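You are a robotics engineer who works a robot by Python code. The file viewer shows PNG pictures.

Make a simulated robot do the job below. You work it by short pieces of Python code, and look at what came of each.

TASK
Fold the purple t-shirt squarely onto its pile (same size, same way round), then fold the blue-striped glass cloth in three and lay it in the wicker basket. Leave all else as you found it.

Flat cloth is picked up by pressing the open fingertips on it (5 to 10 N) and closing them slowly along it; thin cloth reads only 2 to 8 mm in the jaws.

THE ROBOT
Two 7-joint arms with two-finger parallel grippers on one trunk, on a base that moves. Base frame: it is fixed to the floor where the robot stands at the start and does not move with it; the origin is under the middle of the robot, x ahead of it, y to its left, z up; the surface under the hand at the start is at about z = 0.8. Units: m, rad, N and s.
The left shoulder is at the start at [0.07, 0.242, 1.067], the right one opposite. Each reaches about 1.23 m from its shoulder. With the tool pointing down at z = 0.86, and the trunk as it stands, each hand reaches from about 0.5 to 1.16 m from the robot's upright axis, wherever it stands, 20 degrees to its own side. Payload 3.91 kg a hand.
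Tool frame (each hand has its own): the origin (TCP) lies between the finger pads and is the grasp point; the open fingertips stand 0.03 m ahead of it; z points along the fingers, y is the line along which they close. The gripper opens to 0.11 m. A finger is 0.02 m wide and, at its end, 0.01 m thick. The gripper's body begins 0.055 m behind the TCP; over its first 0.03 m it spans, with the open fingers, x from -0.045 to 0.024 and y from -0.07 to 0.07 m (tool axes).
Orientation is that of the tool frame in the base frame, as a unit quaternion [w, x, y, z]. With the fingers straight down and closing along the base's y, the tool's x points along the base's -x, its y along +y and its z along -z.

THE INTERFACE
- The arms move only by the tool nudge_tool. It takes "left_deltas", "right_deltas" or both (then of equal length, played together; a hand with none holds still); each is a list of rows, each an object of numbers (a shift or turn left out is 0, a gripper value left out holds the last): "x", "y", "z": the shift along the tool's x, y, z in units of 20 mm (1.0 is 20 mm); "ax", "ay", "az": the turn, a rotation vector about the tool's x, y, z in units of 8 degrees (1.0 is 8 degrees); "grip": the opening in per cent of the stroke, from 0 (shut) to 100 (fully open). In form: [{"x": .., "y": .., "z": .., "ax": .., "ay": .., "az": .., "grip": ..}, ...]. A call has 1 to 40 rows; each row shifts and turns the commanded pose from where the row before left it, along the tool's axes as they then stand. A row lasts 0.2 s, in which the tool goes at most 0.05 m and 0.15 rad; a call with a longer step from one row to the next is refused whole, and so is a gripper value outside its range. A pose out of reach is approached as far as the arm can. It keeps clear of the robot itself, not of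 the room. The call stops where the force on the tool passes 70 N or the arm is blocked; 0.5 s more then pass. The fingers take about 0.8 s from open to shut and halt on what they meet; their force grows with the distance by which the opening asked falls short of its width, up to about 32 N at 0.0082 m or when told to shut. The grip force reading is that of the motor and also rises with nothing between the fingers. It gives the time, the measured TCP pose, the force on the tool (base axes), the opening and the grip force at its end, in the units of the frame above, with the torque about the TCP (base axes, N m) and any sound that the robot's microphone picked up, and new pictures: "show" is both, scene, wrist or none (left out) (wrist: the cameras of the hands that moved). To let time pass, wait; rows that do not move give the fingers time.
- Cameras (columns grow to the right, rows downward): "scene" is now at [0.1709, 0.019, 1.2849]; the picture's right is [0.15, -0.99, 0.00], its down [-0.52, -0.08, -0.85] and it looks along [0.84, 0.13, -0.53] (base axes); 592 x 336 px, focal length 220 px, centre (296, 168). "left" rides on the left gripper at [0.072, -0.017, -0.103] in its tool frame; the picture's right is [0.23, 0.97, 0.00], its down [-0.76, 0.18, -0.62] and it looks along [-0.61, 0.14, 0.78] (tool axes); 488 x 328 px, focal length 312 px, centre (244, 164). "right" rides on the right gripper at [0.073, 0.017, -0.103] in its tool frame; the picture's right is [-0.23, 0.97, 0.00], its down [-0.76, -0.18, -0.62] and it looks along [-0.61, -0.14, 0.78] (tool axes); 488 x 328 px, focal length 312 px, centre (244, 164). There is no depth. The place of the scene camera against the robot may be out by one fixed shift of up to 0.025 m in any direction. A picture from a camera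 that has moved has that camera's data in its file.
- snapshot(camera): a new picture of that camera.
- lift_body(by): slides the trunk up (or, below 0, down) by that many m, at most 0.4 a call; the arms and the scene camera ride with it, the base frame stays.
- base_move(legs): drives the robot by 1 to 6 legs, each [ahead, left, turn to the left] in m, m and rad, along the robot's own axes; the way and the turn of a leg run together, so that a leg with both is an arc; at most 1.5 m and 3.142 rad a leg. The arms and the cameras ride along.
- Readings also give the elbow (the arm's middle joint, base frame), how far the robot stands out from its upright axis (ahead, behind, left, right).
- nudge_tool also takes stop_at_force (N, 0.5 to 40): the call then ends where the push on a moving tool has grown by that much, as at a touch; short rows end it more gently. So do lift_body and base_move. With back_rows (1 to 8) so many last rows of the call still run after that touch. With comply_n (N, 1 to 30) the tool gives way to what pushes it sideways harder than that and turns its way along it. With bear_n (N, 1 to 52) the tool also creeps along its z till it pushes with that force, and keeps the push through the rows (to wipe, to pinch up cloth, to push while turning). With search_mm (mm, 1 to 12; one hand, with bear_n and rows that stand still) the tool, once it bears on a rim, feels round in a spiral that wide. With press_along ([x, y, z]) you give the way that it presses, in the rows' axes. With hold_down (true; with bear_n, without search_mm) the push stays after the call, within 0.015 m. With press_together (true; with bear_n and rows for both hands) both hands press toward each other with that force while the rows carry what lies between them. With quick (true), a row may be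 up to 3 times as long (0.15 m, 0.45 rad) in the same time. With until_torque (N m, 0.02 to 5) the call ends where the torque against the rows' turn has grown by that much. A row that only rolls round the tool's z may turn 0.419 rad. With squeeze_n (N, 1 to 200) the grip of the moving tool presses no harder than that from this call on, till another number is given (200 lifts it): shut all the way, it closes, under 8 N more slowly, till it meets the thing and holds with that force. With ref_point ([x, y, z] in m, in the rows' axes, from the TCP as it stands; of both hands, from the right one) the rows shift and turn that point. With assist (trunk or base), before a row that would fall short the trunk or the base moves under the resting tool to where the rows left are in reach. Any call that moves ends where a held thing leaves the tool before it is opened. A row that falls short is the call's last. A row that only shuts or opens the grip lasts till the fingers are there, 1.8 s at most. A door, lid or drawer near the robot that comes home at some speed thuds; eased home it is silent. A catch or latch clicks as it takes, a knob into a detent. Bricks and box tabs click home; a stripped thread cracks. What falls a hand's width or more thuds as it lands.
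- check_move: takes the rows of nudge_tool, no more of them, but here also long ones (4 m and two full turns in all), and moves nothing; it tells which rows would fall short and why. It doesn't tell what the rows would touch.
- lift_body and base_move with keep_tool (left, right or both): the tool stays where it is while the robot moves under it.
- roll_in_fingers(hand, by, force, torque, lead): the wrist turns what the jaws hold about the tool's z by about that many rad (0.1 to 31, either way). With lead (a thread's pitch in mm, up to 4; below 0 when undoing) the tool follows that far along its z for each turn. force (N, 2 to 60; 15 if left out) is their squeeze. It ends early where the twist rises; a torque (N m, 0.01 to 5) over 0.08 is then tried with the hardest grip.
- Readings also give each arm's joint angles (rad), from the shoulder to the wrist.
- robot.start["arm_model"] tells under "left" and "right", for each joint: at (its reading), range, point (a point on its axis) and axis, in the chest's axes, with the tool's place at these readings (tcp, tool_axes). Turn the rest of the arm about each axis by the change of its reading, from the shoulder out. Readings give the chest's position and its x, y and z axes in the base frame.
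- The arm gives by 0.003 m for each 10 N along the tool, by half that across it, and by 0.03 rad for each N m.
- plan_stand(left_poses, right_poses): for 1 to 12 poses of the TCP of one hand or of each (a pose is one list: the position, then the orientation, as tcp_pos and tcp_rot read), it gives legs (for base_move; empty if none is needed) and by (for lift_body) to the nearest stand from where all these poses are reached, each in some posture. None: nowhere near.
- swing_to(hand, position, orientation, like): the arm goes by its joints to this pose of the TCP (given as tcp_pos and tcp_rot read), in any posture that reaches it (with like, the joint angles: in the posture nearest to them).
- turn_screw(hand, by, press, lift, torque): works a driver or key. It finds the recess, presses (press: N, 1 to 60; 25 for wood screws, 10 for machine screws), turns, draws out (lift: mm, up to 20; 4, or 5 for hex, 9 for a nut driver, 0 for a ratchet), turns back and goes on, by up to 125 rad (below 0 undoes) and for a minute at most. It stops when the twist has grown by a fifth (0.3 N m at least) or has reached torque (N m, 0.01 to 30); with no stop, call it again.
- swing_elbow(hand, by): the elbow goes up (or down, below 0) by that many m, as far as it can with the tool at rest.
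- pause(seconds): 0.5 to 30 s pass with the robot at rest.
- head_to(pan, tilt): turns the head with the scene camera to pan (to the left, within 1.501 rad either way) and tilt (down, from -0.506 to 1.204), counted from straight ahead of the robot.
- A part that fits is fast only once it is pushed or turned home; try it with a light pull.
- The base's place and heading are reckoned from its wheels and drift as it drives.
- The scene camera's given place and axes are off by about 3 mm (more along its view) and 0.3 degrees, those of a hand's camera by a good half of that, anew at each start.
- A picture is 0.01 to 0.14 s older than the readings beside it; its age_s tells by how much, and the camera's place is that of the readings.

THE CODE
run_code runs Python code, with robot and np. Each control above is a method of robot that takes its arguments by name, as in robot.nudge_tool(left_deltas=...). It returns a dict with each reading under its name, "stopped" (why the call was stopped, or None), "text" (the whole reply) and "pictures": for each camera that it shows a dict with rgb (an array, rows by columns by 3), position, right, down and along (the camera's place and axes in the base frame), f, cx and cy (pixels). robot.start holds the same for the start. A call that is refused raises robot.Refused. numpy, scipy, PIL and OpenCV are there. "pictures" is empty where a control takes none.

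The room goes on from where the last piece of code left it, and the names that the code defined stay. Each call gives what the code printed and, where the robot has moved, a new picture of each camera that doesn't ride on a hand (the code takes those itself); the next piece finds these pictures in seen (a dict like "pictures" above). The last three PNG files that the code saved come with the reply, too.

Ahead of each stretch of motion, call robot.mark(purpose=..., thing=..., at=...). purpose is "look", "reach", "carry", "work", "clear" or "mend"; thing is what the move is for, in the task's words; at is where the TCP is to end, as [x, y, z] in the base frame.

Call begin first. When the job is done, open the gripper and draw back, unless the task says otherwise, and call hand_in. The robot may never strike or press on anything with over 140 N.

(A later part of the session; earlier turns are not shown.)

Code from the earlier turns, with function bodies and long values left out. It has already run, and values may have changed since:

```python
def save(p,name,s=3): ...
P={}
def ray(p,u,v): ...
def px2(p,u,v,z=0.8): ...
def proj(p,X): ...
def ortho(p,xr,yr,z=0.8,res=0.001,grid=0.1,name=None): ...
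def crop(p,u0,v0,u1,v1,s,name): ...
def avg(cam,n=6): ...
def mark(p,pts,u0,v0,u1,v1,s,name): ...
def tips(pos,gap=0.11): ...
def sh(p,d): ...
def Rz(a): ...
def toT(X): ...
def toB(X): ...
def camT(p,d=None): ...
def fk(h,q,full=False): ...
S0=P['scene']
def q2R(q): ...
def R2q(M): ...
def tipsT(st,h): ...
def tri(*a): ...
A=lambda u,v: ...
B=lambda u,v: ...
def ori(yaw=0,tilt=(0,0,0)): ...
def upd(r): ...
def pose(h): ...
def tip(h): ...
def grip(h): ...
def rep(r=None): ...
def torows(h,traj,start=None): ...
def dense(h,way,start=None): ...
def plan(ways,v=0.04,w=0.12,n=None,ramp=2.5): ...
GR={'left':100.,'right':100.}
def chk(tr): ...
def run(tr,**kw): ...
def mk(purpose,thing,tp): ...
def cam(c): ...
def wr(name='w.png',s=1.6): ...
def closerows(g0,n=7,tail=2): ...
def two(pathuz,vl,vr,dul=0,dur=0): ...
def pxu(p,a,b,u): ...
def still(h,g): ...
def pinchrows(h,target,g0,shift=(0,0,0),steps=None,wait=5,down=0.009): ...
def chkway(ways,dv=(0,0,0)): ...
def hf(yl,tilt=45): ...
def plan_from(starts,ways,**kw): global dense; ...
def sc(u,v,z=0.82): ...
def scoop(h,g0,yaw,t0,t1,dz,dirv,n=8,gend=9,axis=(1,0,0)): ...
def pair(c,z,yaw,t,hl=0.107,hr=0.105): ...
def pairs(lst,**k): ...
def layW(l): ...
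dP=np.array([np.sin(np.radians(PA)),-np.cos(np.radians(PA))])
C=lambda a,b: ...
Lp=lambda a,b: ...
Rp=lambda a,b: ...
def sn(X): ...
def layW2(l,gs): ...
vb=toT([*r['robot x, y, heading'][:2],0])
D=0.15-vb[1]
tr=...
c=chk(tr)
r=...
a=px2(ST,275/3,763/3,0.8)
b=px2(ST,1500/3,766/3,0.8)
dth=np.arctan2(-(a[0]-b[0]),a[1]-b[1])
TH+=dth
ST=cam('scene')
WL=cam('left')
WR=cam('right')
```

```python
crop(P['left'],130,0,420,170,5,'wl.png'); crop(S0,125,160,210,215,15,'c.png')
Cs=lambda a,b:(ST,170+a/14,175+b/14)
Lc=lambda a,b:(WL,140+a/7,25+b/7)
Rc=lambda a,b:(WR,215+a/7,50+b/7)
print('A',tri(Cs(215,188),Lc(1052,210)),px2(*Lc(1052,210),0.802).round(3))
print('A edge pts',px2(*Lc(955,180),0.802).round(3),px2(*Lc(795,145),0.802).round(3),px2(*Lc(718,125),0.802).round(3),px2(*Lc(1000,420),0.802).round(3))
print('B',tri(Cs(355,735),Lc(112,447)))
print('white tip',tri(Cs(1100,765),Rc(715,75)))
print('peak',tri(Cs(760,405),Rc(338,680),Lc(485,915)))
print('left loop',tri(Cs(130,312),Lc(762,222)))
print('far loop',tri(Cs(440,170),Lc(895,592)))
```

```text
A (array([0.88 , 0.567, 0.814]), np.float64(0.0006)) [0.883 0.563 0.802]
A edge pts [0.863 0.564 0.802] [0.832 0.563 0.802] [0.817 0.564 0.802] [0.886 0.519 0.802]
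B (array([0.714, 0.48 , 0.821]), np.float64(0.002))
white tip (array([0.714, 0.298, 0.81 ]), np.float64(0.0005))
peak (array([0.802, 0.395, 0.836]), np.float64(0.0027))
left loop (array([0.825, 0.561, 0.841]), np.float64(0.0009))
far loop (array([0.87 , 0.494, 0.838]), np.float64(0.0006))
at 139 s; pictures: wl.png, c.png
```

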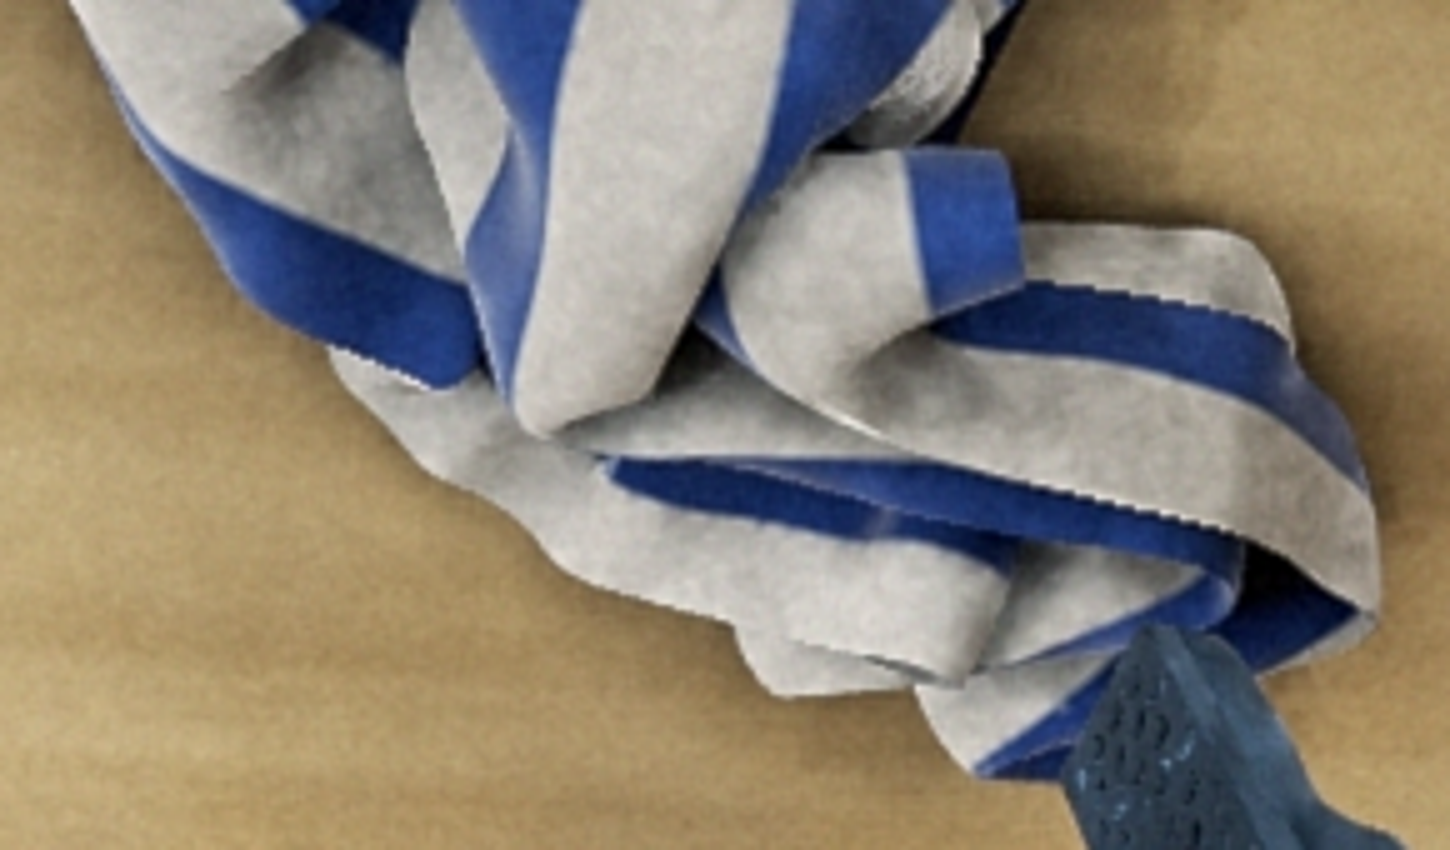

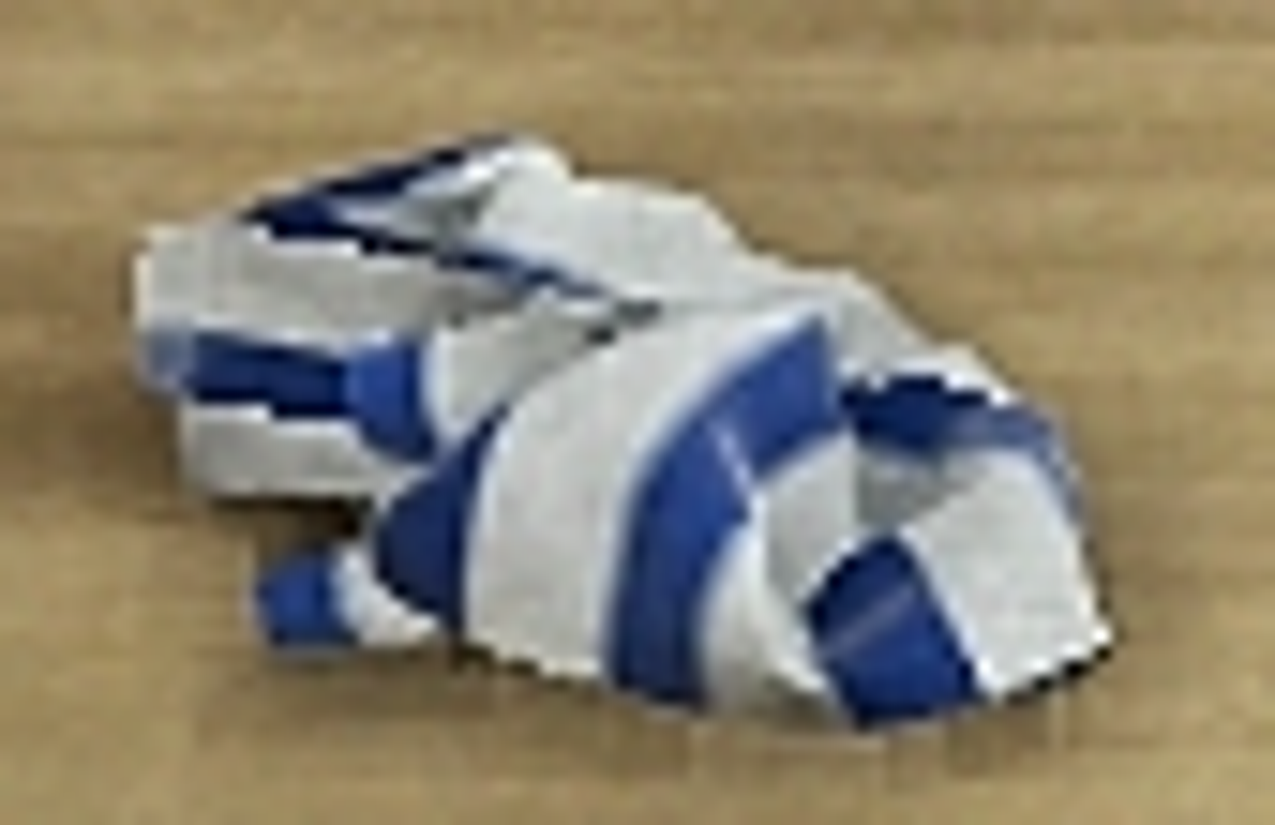

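```python
GR.update(left=40,right=40)
yA=-25; ey=np.array([np.sin(np.radians(25)),np.cos(np.radians(25)),0])
gA=np.array([0.868,0.546,0.845])
tr=plan({'left':[(gA+[-0.005,0.008,0.07],ori(yA),26),(gA,ori(yA),26)]},v=0.04,w=0.14)
c=chk(tr); print(len(tr['left']),c)
mk('reach','blue-striped glass cloth',[0.868,0.546,0.801])
r=run(tr)
WL0=WL; WL=cam('left'); save(WL,'wl.png',3)
ortho(WL,(0.78,0.94),(0.46,0.62),z=0.803,res=0.0002,grid=0.02,name='o.png');
```

```text
13 every row is in reach
t 141.9 stopped: None
  left tip [0.8682 0.5468 0.844 ] z [-0. -0. -1.] y [ 0.42  0.91 -0.  ] F [-0.1  0.5 -0.5] gap 0.03 0.1 q [ 1.47  1.16 -2.07  2.    1.25 -1.05  0.5 ] elb [0.58 0.87 1.33]
  right tip [0.7865 0.2108 1.069 ] z [ 0.01 -0.   -1.  ] y [-1.    0.   -0.01] F [ 0.1 -0.  -0.2] gap 0.0441 0.1 q [ 1.3   0.42 -1.48  2.2   1.34 -1.7   0.18] elb [ 0.83 -0.29  1.24]
  > left joints allow a turn about the tool's z of: [3.491, -2.443]
at 142 s; pictures: scene, wl.png, o.png
```

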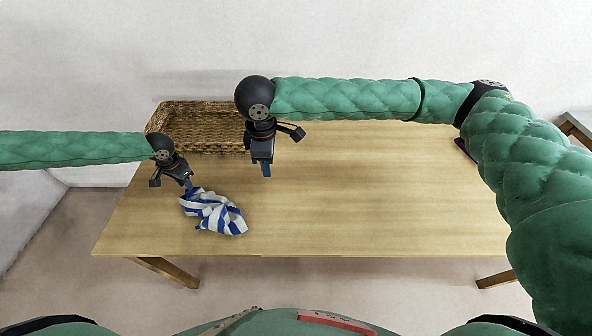

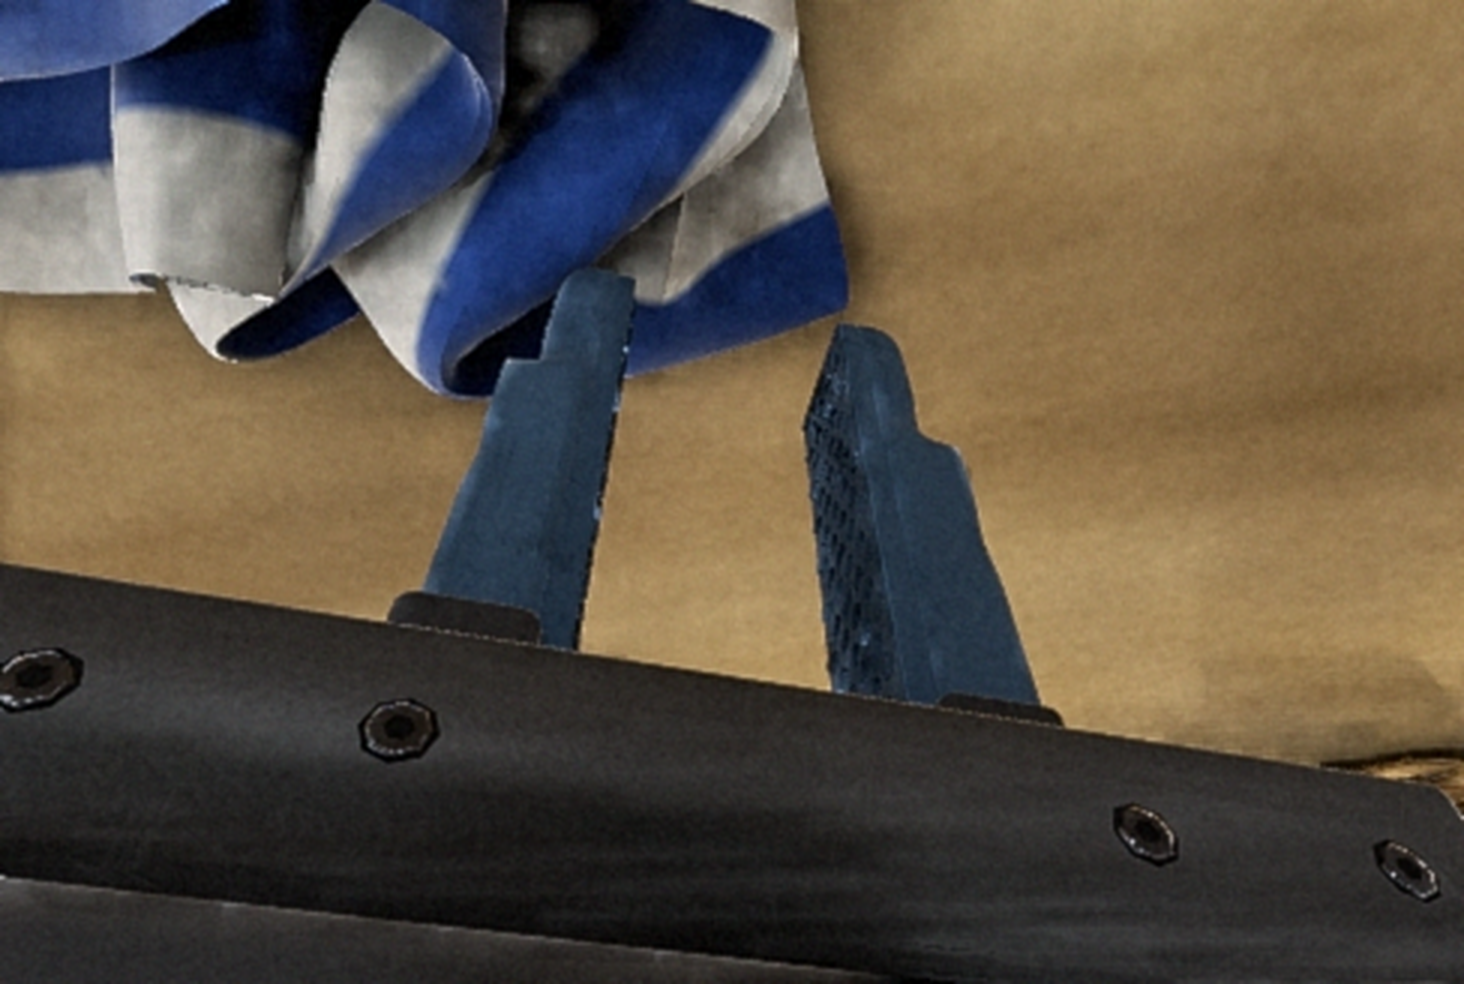

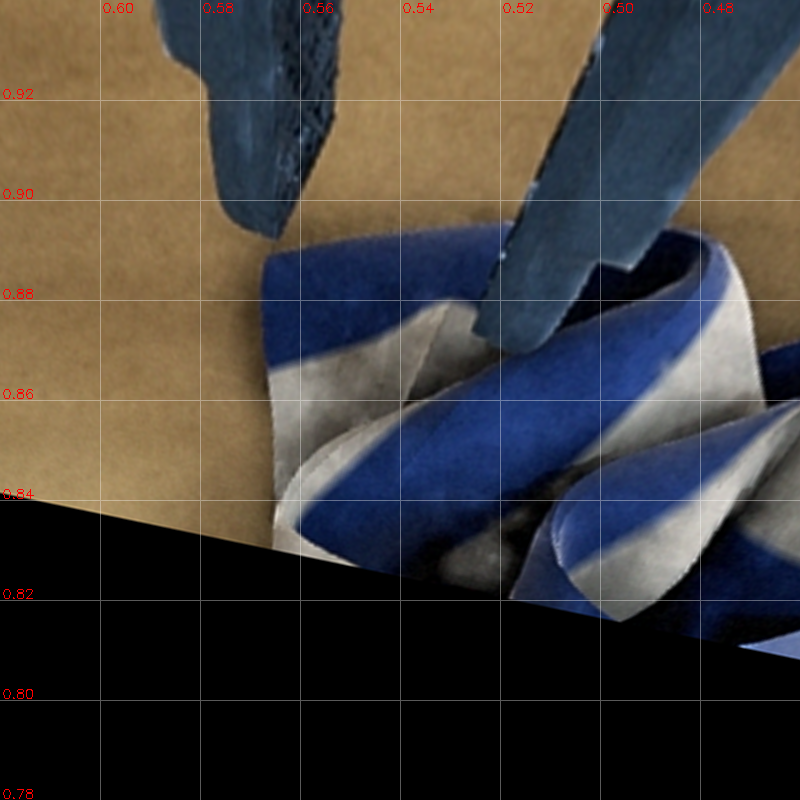

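```python
Lc=lambda a,b:(WL0,140+a/7,25+b/7)
L3=lambda a,b:(WL,a/3,b/3)
print('corner',tri(L3(847,305),Lc(1052,210)))
print('stripe at boundary',tri(L3(830,205),Lc(955,180)))
print('crease',tri(L3(668,302),Lc(930,385)))
print('loop',tri(L3(450,392),Lc(895,592)))
print('left loop',tri(L3(770,35),Lc(762,222)))
WLa=avg('left',6); crop(WLa,130,0,310,140,8,'wl.png'); crop(WL0,225,35,300,120,14,'c.png')
```

```text
corner (array([0.88 , 0.567, 0.817]), np.float64(0.0006))
stripe at boundary (array([0.862, 0.567, 0.812]), np.float64(0.0007))
crease (array([0.864, 0.537, 0.837]), np.float64(0.0))
loop (array([0.867, 0.5  , 0.848]), np.float64(0.0004))
left loop (array([0.826, 0.561, 0.842]), np.float64(0.0003))
at 142 s; pictures: wl.png, c.png
```

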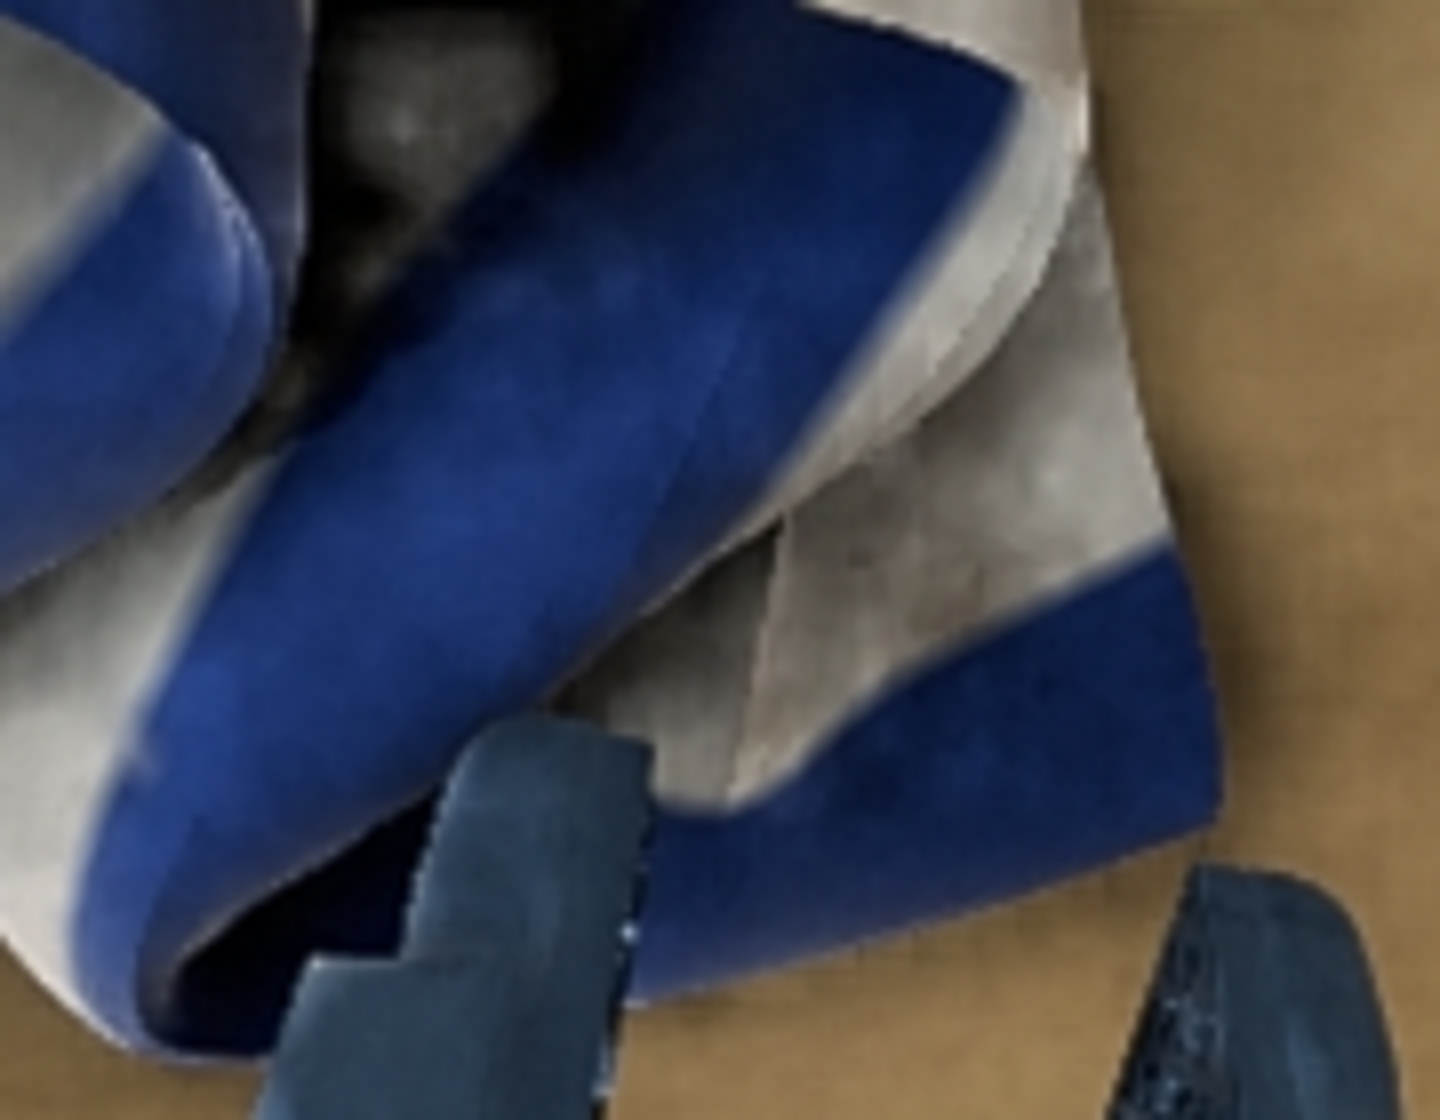

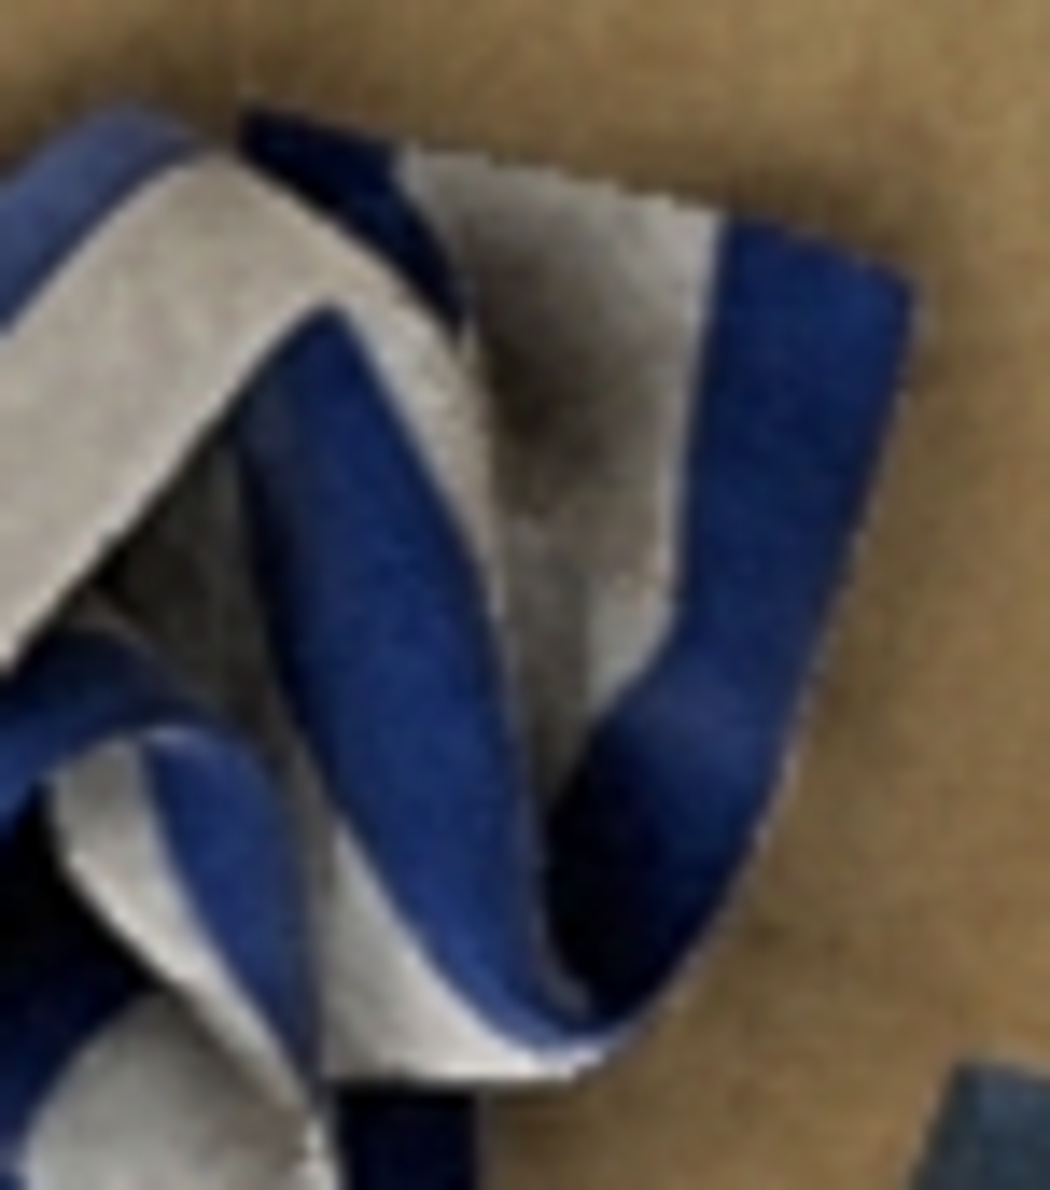

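```python
rl=pinchrows('left',(0.872,0.549),26,(0,0,0),down=0.036,steps=[19,12,0])
r=upd(robot.nudge_tool(left_deltas=rl,bear_n=7)); GR.update(left=0); rep()
WL=cam('left'); save(WL,'wl.png',2)
```

```text
t 149.4 stopped: None
  left tip [0.8724 0.5483 0.8033] z [ 0. -0. -1.] y [ 0.43  0.9  -0.  ] F [-0.8  1.5  7.9] gap 0.0027 3.1 q [ 1.4   1.13 -2.06  1.94  1.22 -1.    0.5 ] elb [0.59 0.86 1.31]
  right tip [0.7864 0.2108 1.069 ] z [ 0.01  0.   -1.  ] y [-1.    0.   -0.01] F [ 0.  -0.4 -0.4] gap 0.0441 0.1 q [ 1.3   0.42 -1.48  2.2   1.34 -1.7   0.18] elb [ 0.83 -0.29  1.24]
  > left joints allow a turn about the tool's z of: [3.491, -2.618]
at 149 s; pictures: scene, wl.png
```

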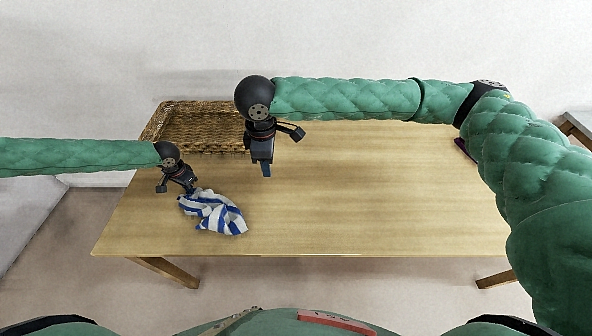

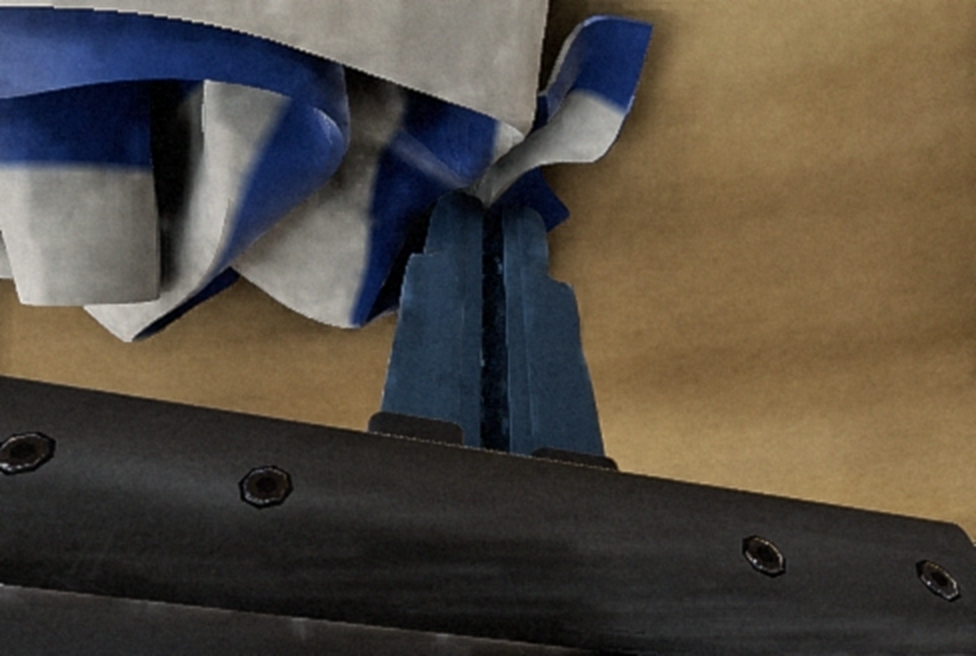

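```python
tr=plan({'left':[([0.868,0.535,0.90],ori(-28),None),([0.87,0.47,1.15],ori(-55,(-12,0,0)),None),([0.92,0.38,1.48],ori(-90,(-45,0,0)),None)]},v=0.038,ramp=3)
c=chk(tr); print(len(tr['left']),c)
if 'every' in c:
    mk('work','blue-striped glass cloth',[0.92,0.38,1.48])
    r=run(tr)
    r=upd(robot.head_to(pan=0.3,tilt=0.55)); rep()
    WL,WR=wr(); ST=cam('scene'); save(ST,'scene.png',3)
```

```text
22 every row is in reach
t 154.2 stopped: None
  left tip [0.9194 0.379  1.477 ] z [-0.   -0.7  -0.71] y [ 1.    0.   -0.01] F [ 0.   0.1 -0.4] gap 0.0019 32.2 q [ 1.93  1.14 -1.47  1.95  2.37 -1.3  -0.69] elb [0.57 0.86 1.46]
  right tip [0.7866 0.211  1.0688] z [ 0.01  0.   -1.  ] y [-1.    0.   -0.01] F [ 0.3 -0.2 -0.4] gap 0.0441 0.1 q [ 1.3   0.42 -1.48  2.2   1.34 -1.7   0.18] elb [ 0.83 -0.29  1.24]
  > left joints allow a turn about the tool's z of: [2.443, -4.014]
t 155.9 stopped: None
  left tip [0.92   0.3795 1.4769] z [-0.   -0.7  -0.71] y [ 1.  0. -0.] F [ 0.   0.2 -0.6] gap 0.0019 32.1 q [ 1.93  1.14 -1.47  1.94  2.37 -1.3  -0.69] elb [0.57 0.86 1.46]
  right tip [0.7865 0.2109 1.0688] z [ 0.01  0.   -1.  ] y [-1.    0.   -0.01] F [ 0.2 -0.3 -0.3] gap 0.0441 0.0 q [ 1.3   0.42 -1.48  2.2   1.34 -1.7   0.18] elb [ 0.83 -0.29  1.24]
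at 158 s; pictures: scene, w.png, scene.png
```

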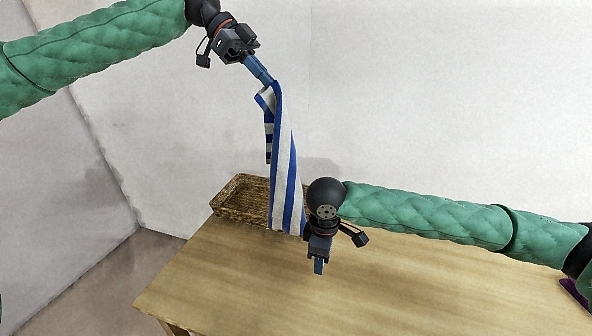

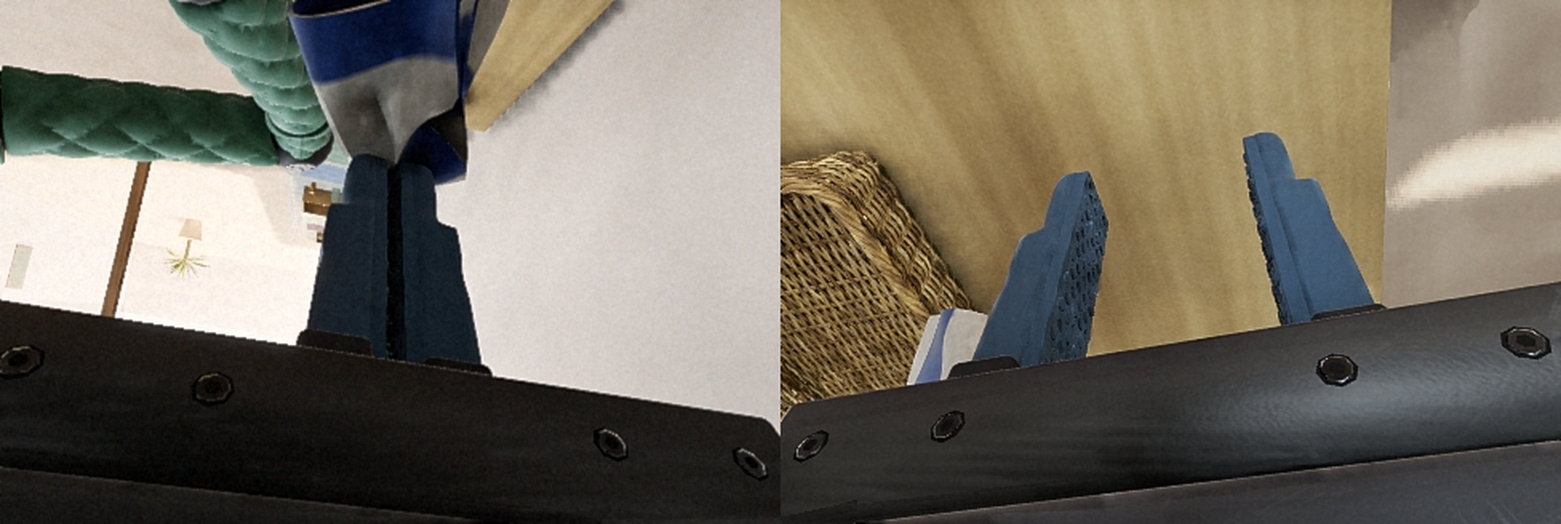

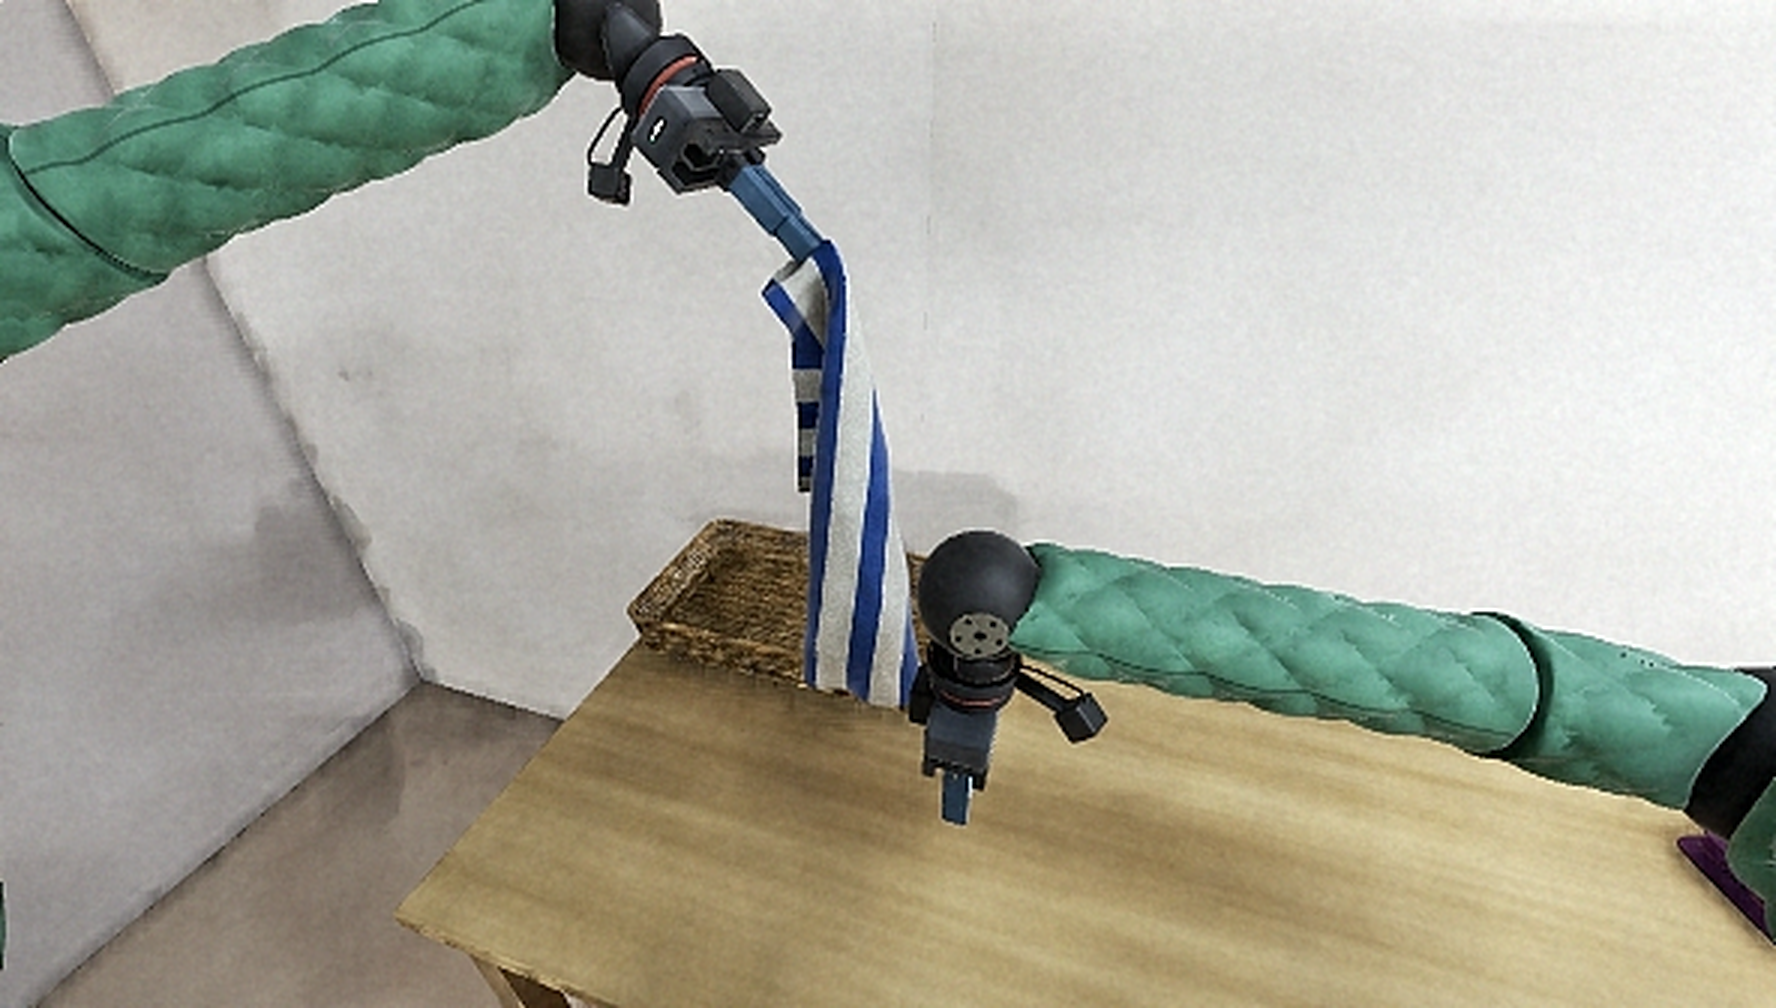

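```python
ST=cam('scene'); crop(ST,235,70,325,250,7,'c.png'); crop(ST,245,72,295,172,13,'c2.png')
for k,(a,b) in {'top':(822,245),'tab':(763,290),'short edge end':(803,492),'bottom left':(805,685),'bottom right':(915,712)}.items():
    print(k,[pxu(ST,a/3,b/3,u).round(3) for u in (0.87,0.92,0.97)])
WL=cam('left'); WR=cam('right'); crop(WL,160,0,330,130,8,'wl.png')
```

```text
top [array([0.87 , 0.351, 1.494]), array([0.92 , 0.372, 1.484]), array([0.97 , 0.393, 1.474])]
tab [array([0.87 , 0.399, 1.46 ]), array([0.92 , 0.425, 1.446]), array([0.97 , 0.451, 1.433])]
short edge end [array([0.87 , 0.38 , 1.293]), array([0.92 , 0.404, 1.26 ]), array([0.97 , 0.428, 1.227])]
bottom left [array([0.87 , 0.395, 1.054]), array([0.92 , 0.421, 0.994]), array([0.97 , 0.447, 0.934])]
bottom right [array([0.87 , 0.275, 1.054]), array([0.92 , 0.287, 0.994]), array([0.97 , 0.3  , 0.934])]
at 158 s; pictures: c.png, c2.png, wl.png
```

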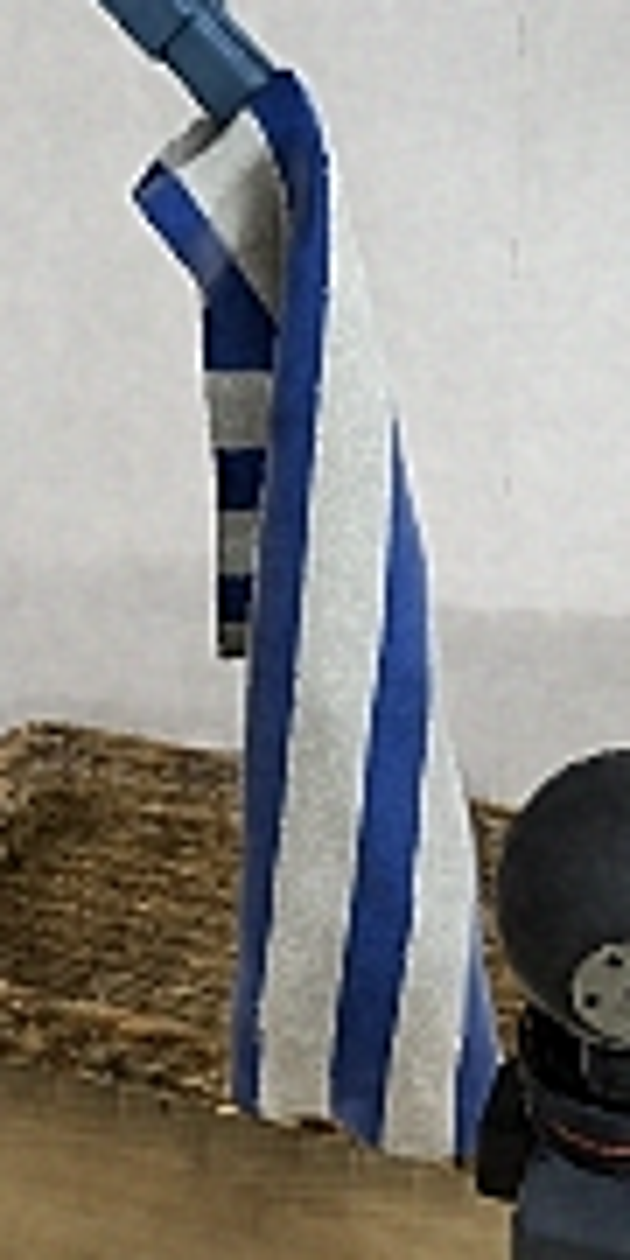

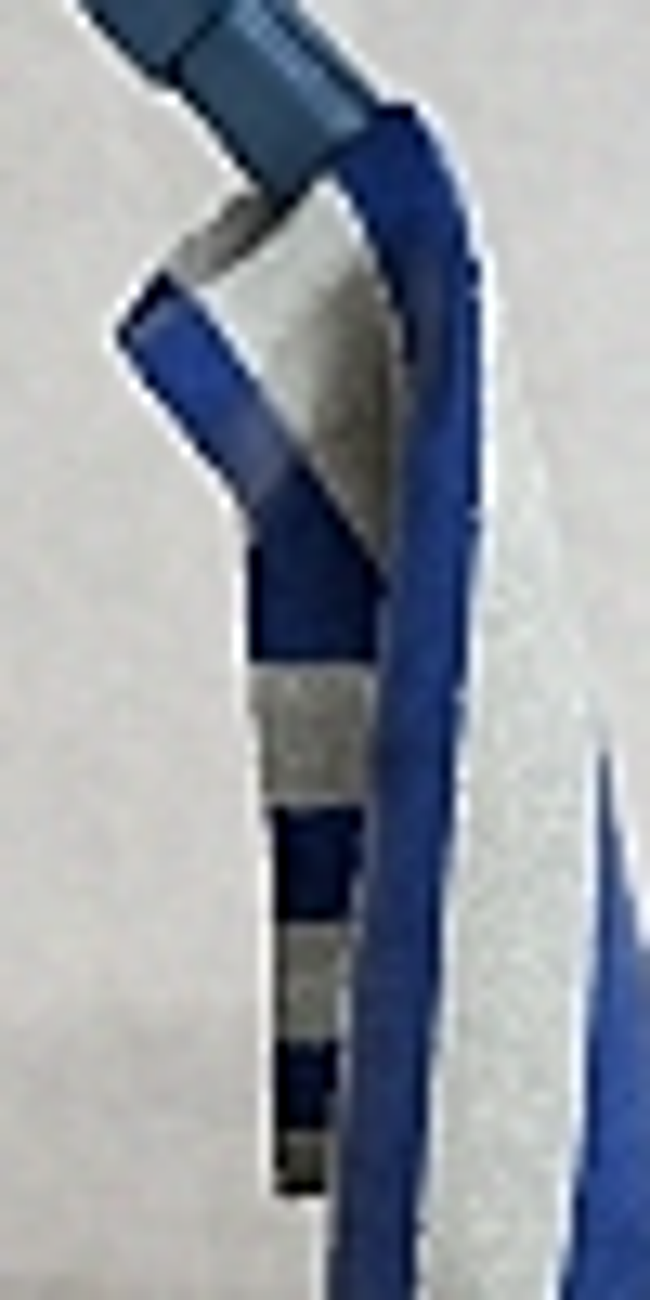

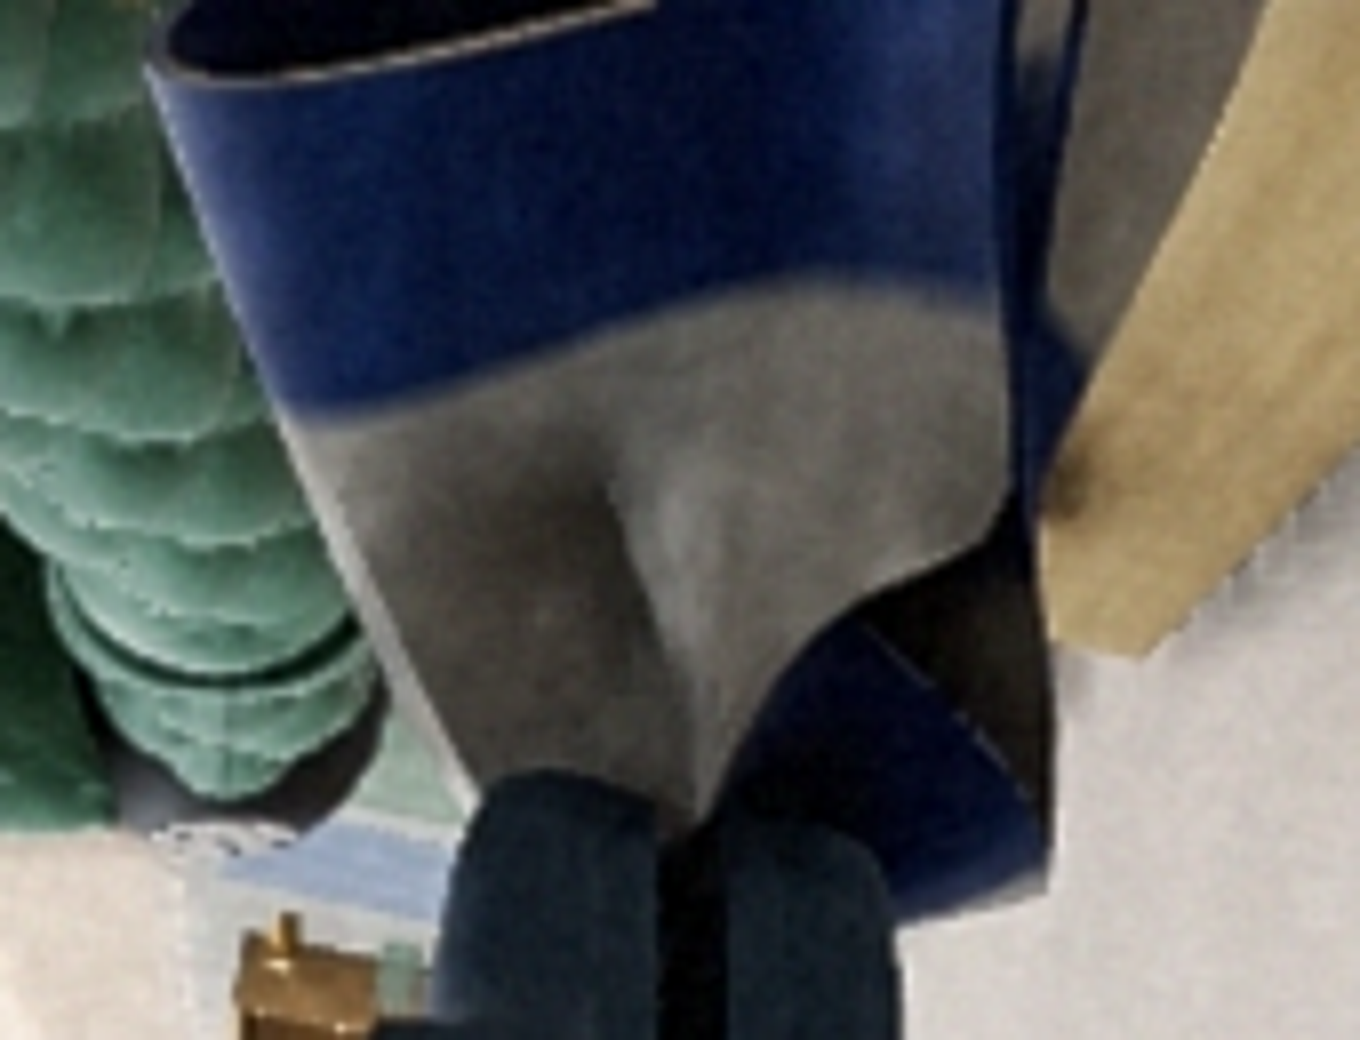

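```python
def horiz(az,pitch=0):
    "right tool pointing at azimuth az, pitch down; camera below"
    return Rz(np.radians(az-90))@ori(90,(90-pitch,0,0))
print(horiz(115).round(2))
GR.update(right=40)
tr=plan({'left':[([0.91,0.36,1.46],ori(-130,(-28,0,0)),None),([0.89,0.30,1.43],ori(-180,(-16,0,0)),None),([0.86,0.24,1.40],ori(-226,(-8,0,0)),None)],
         'right':[([0.80,0.10,1.08],ori(92,(25,0,0)),40),([0.86,0.04,1.10],Rz(np.radians(12))@ori(90,(60,0,0)),40),([0.93,0.05,1.12],horiz(113),40)]},v=0.035,w=0.125,ramp=3)
c=chk(tr); print(len(tr['left']),c)
if 'every' in c:
    mk('reach','blue-striped glass cloth',[0.87,0.19,1.17])
    r=run(tr)
    r=upd(robot.pause(seconds=0.5))
    WR=cam('right'); ST=cam('scene'); save(WR,'wr.png',2); save(ST,'scene.png',3)
```

```text
[[ 0.   -0.91 -0.42]
 [-0.   -0.42  0.91]
 [-1.    0.   -0.  ]]
23 every row is in reach
t 163.8 stopped: None
  left tip [0.8601 0.2397 1.3997] z [ 0.   -0.14 -0.99] y [-0.72 -0.69  0.1 ] F [-0.2 -0.1 -0.6] gap 0.0019 32.4 q [ 1.83  0.78 -1.34  2.11  1.97 -1.68 -2.55] elb [0.73 0.74 1.48]
  right tip [0.9299 0.05   1.1204] z [-0.39  0.92  0.  ] y [-0.92 -0.39  0.  ] F [-0.3 -0.4 -0.8] gap 0.0441 0.1 q [ 0.74  0.8  -0.9   1.78  2.57 -1.22 -1.46] elb [ 0.62 -0.47  1.09]
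  > left joints allow a turn about the tool's z of: [0.524, -6.109]
  > right joints allow a turn about the tool's z of: [4.712, -1.92]
at 165 s; pictures: scene, wr.png, scene.png
```

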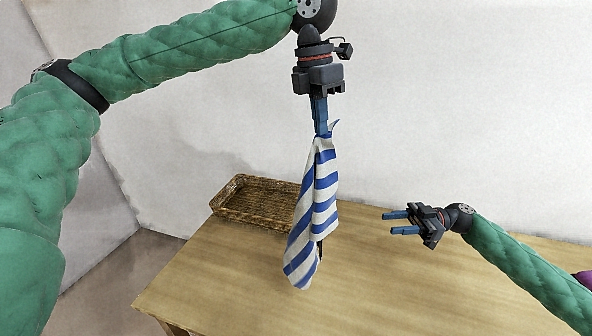

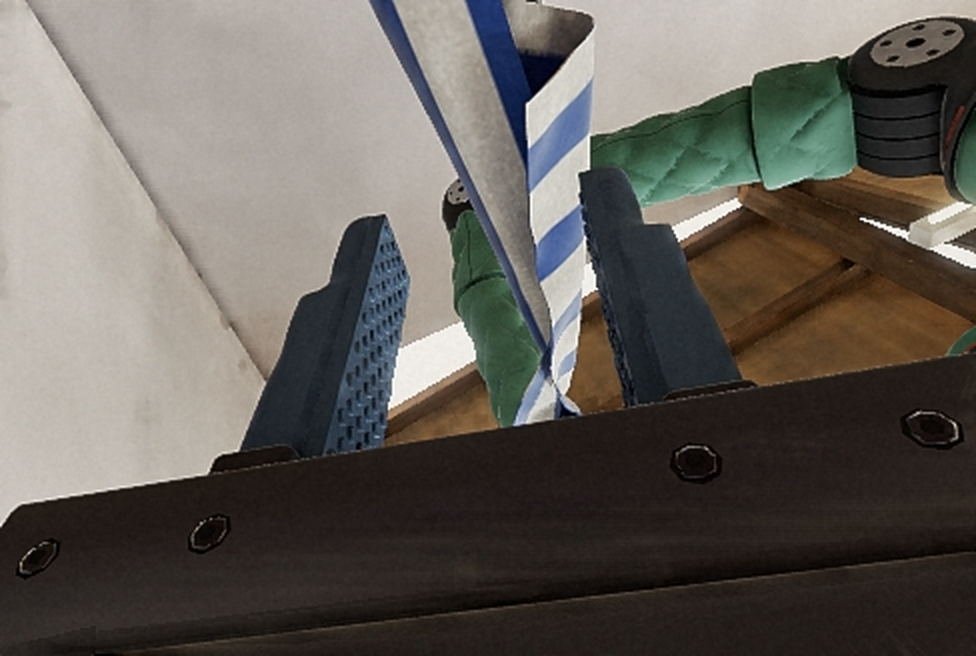

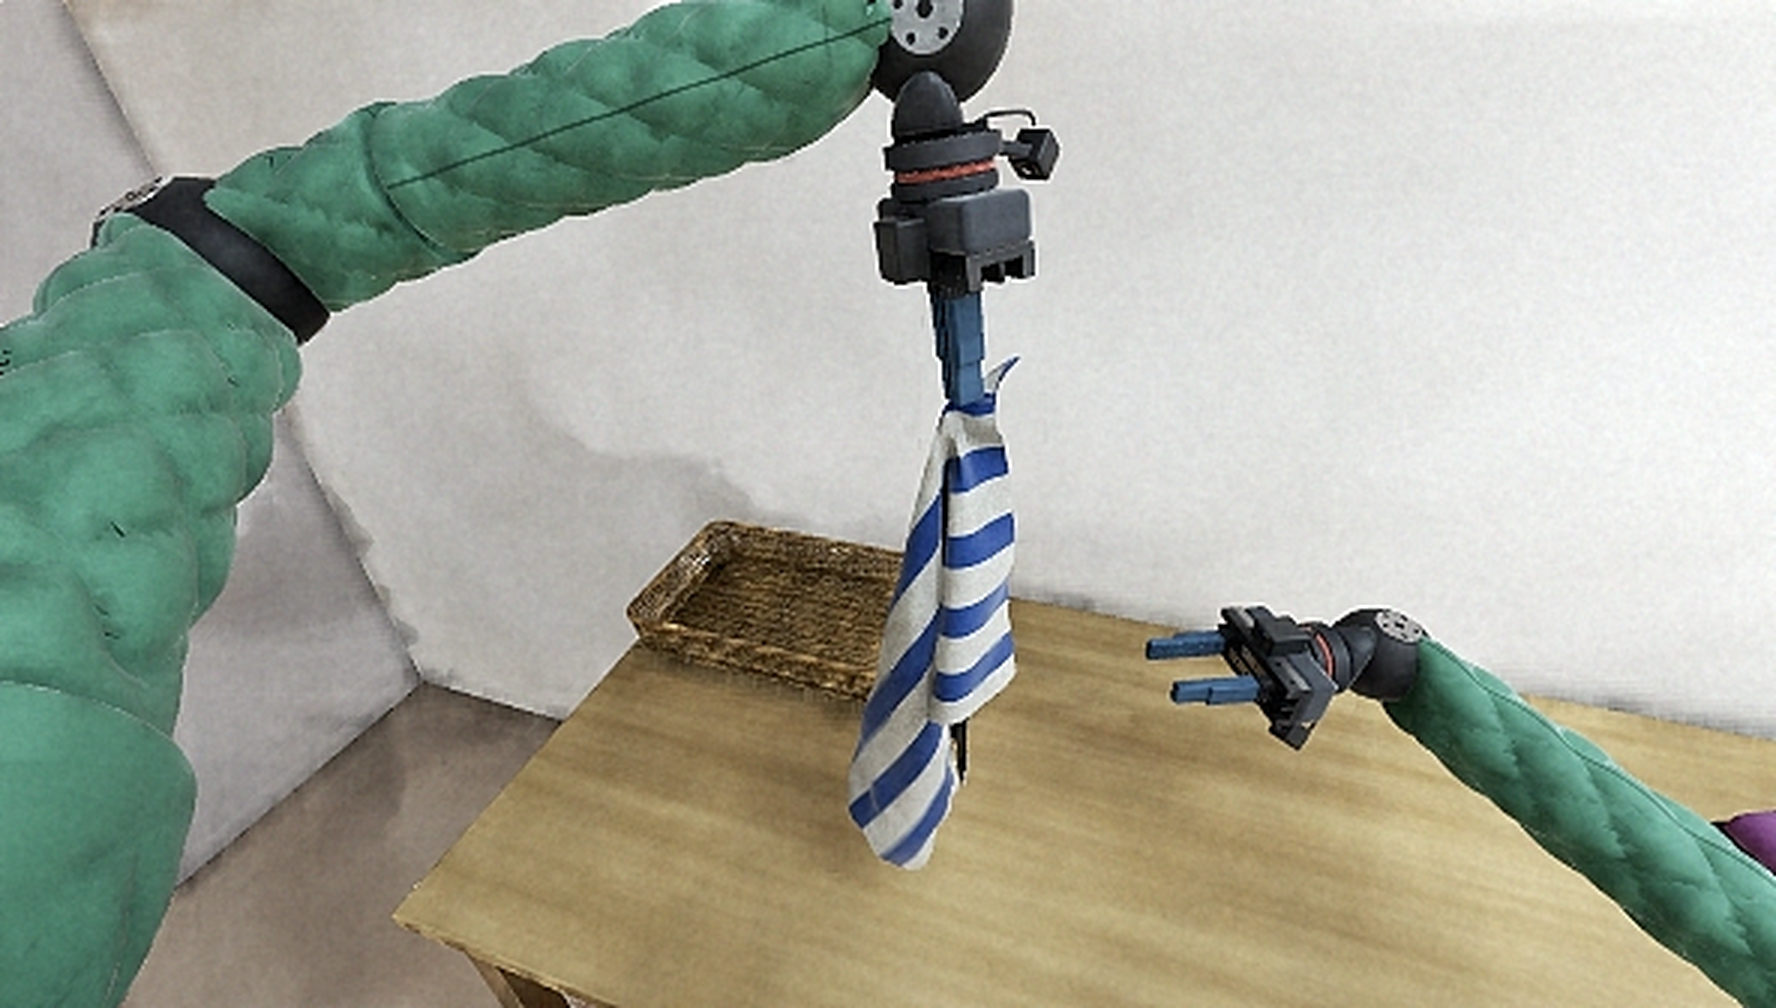

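```python
WR=cam('right'); ST=cam('scene'); crop(WR,200,0,330,220,6,'wr.png'); crop(ST,275,110,350,295,7,'c.png')
print('P',tri((ST,1014/3,679/3),(WR,527/2,103/2)))
print('fold bottom',tri((ST,932/3,722/3),(WR,592/2,20/2)))
```

```text
P (array([0.86 , 0.179, 1.143]), np.float64(0.002))
fold bottom (array([0.794, 0.237, 1.138]), np.float64(0.0009))
at 165 s; pictures: wr.png, c.png
```

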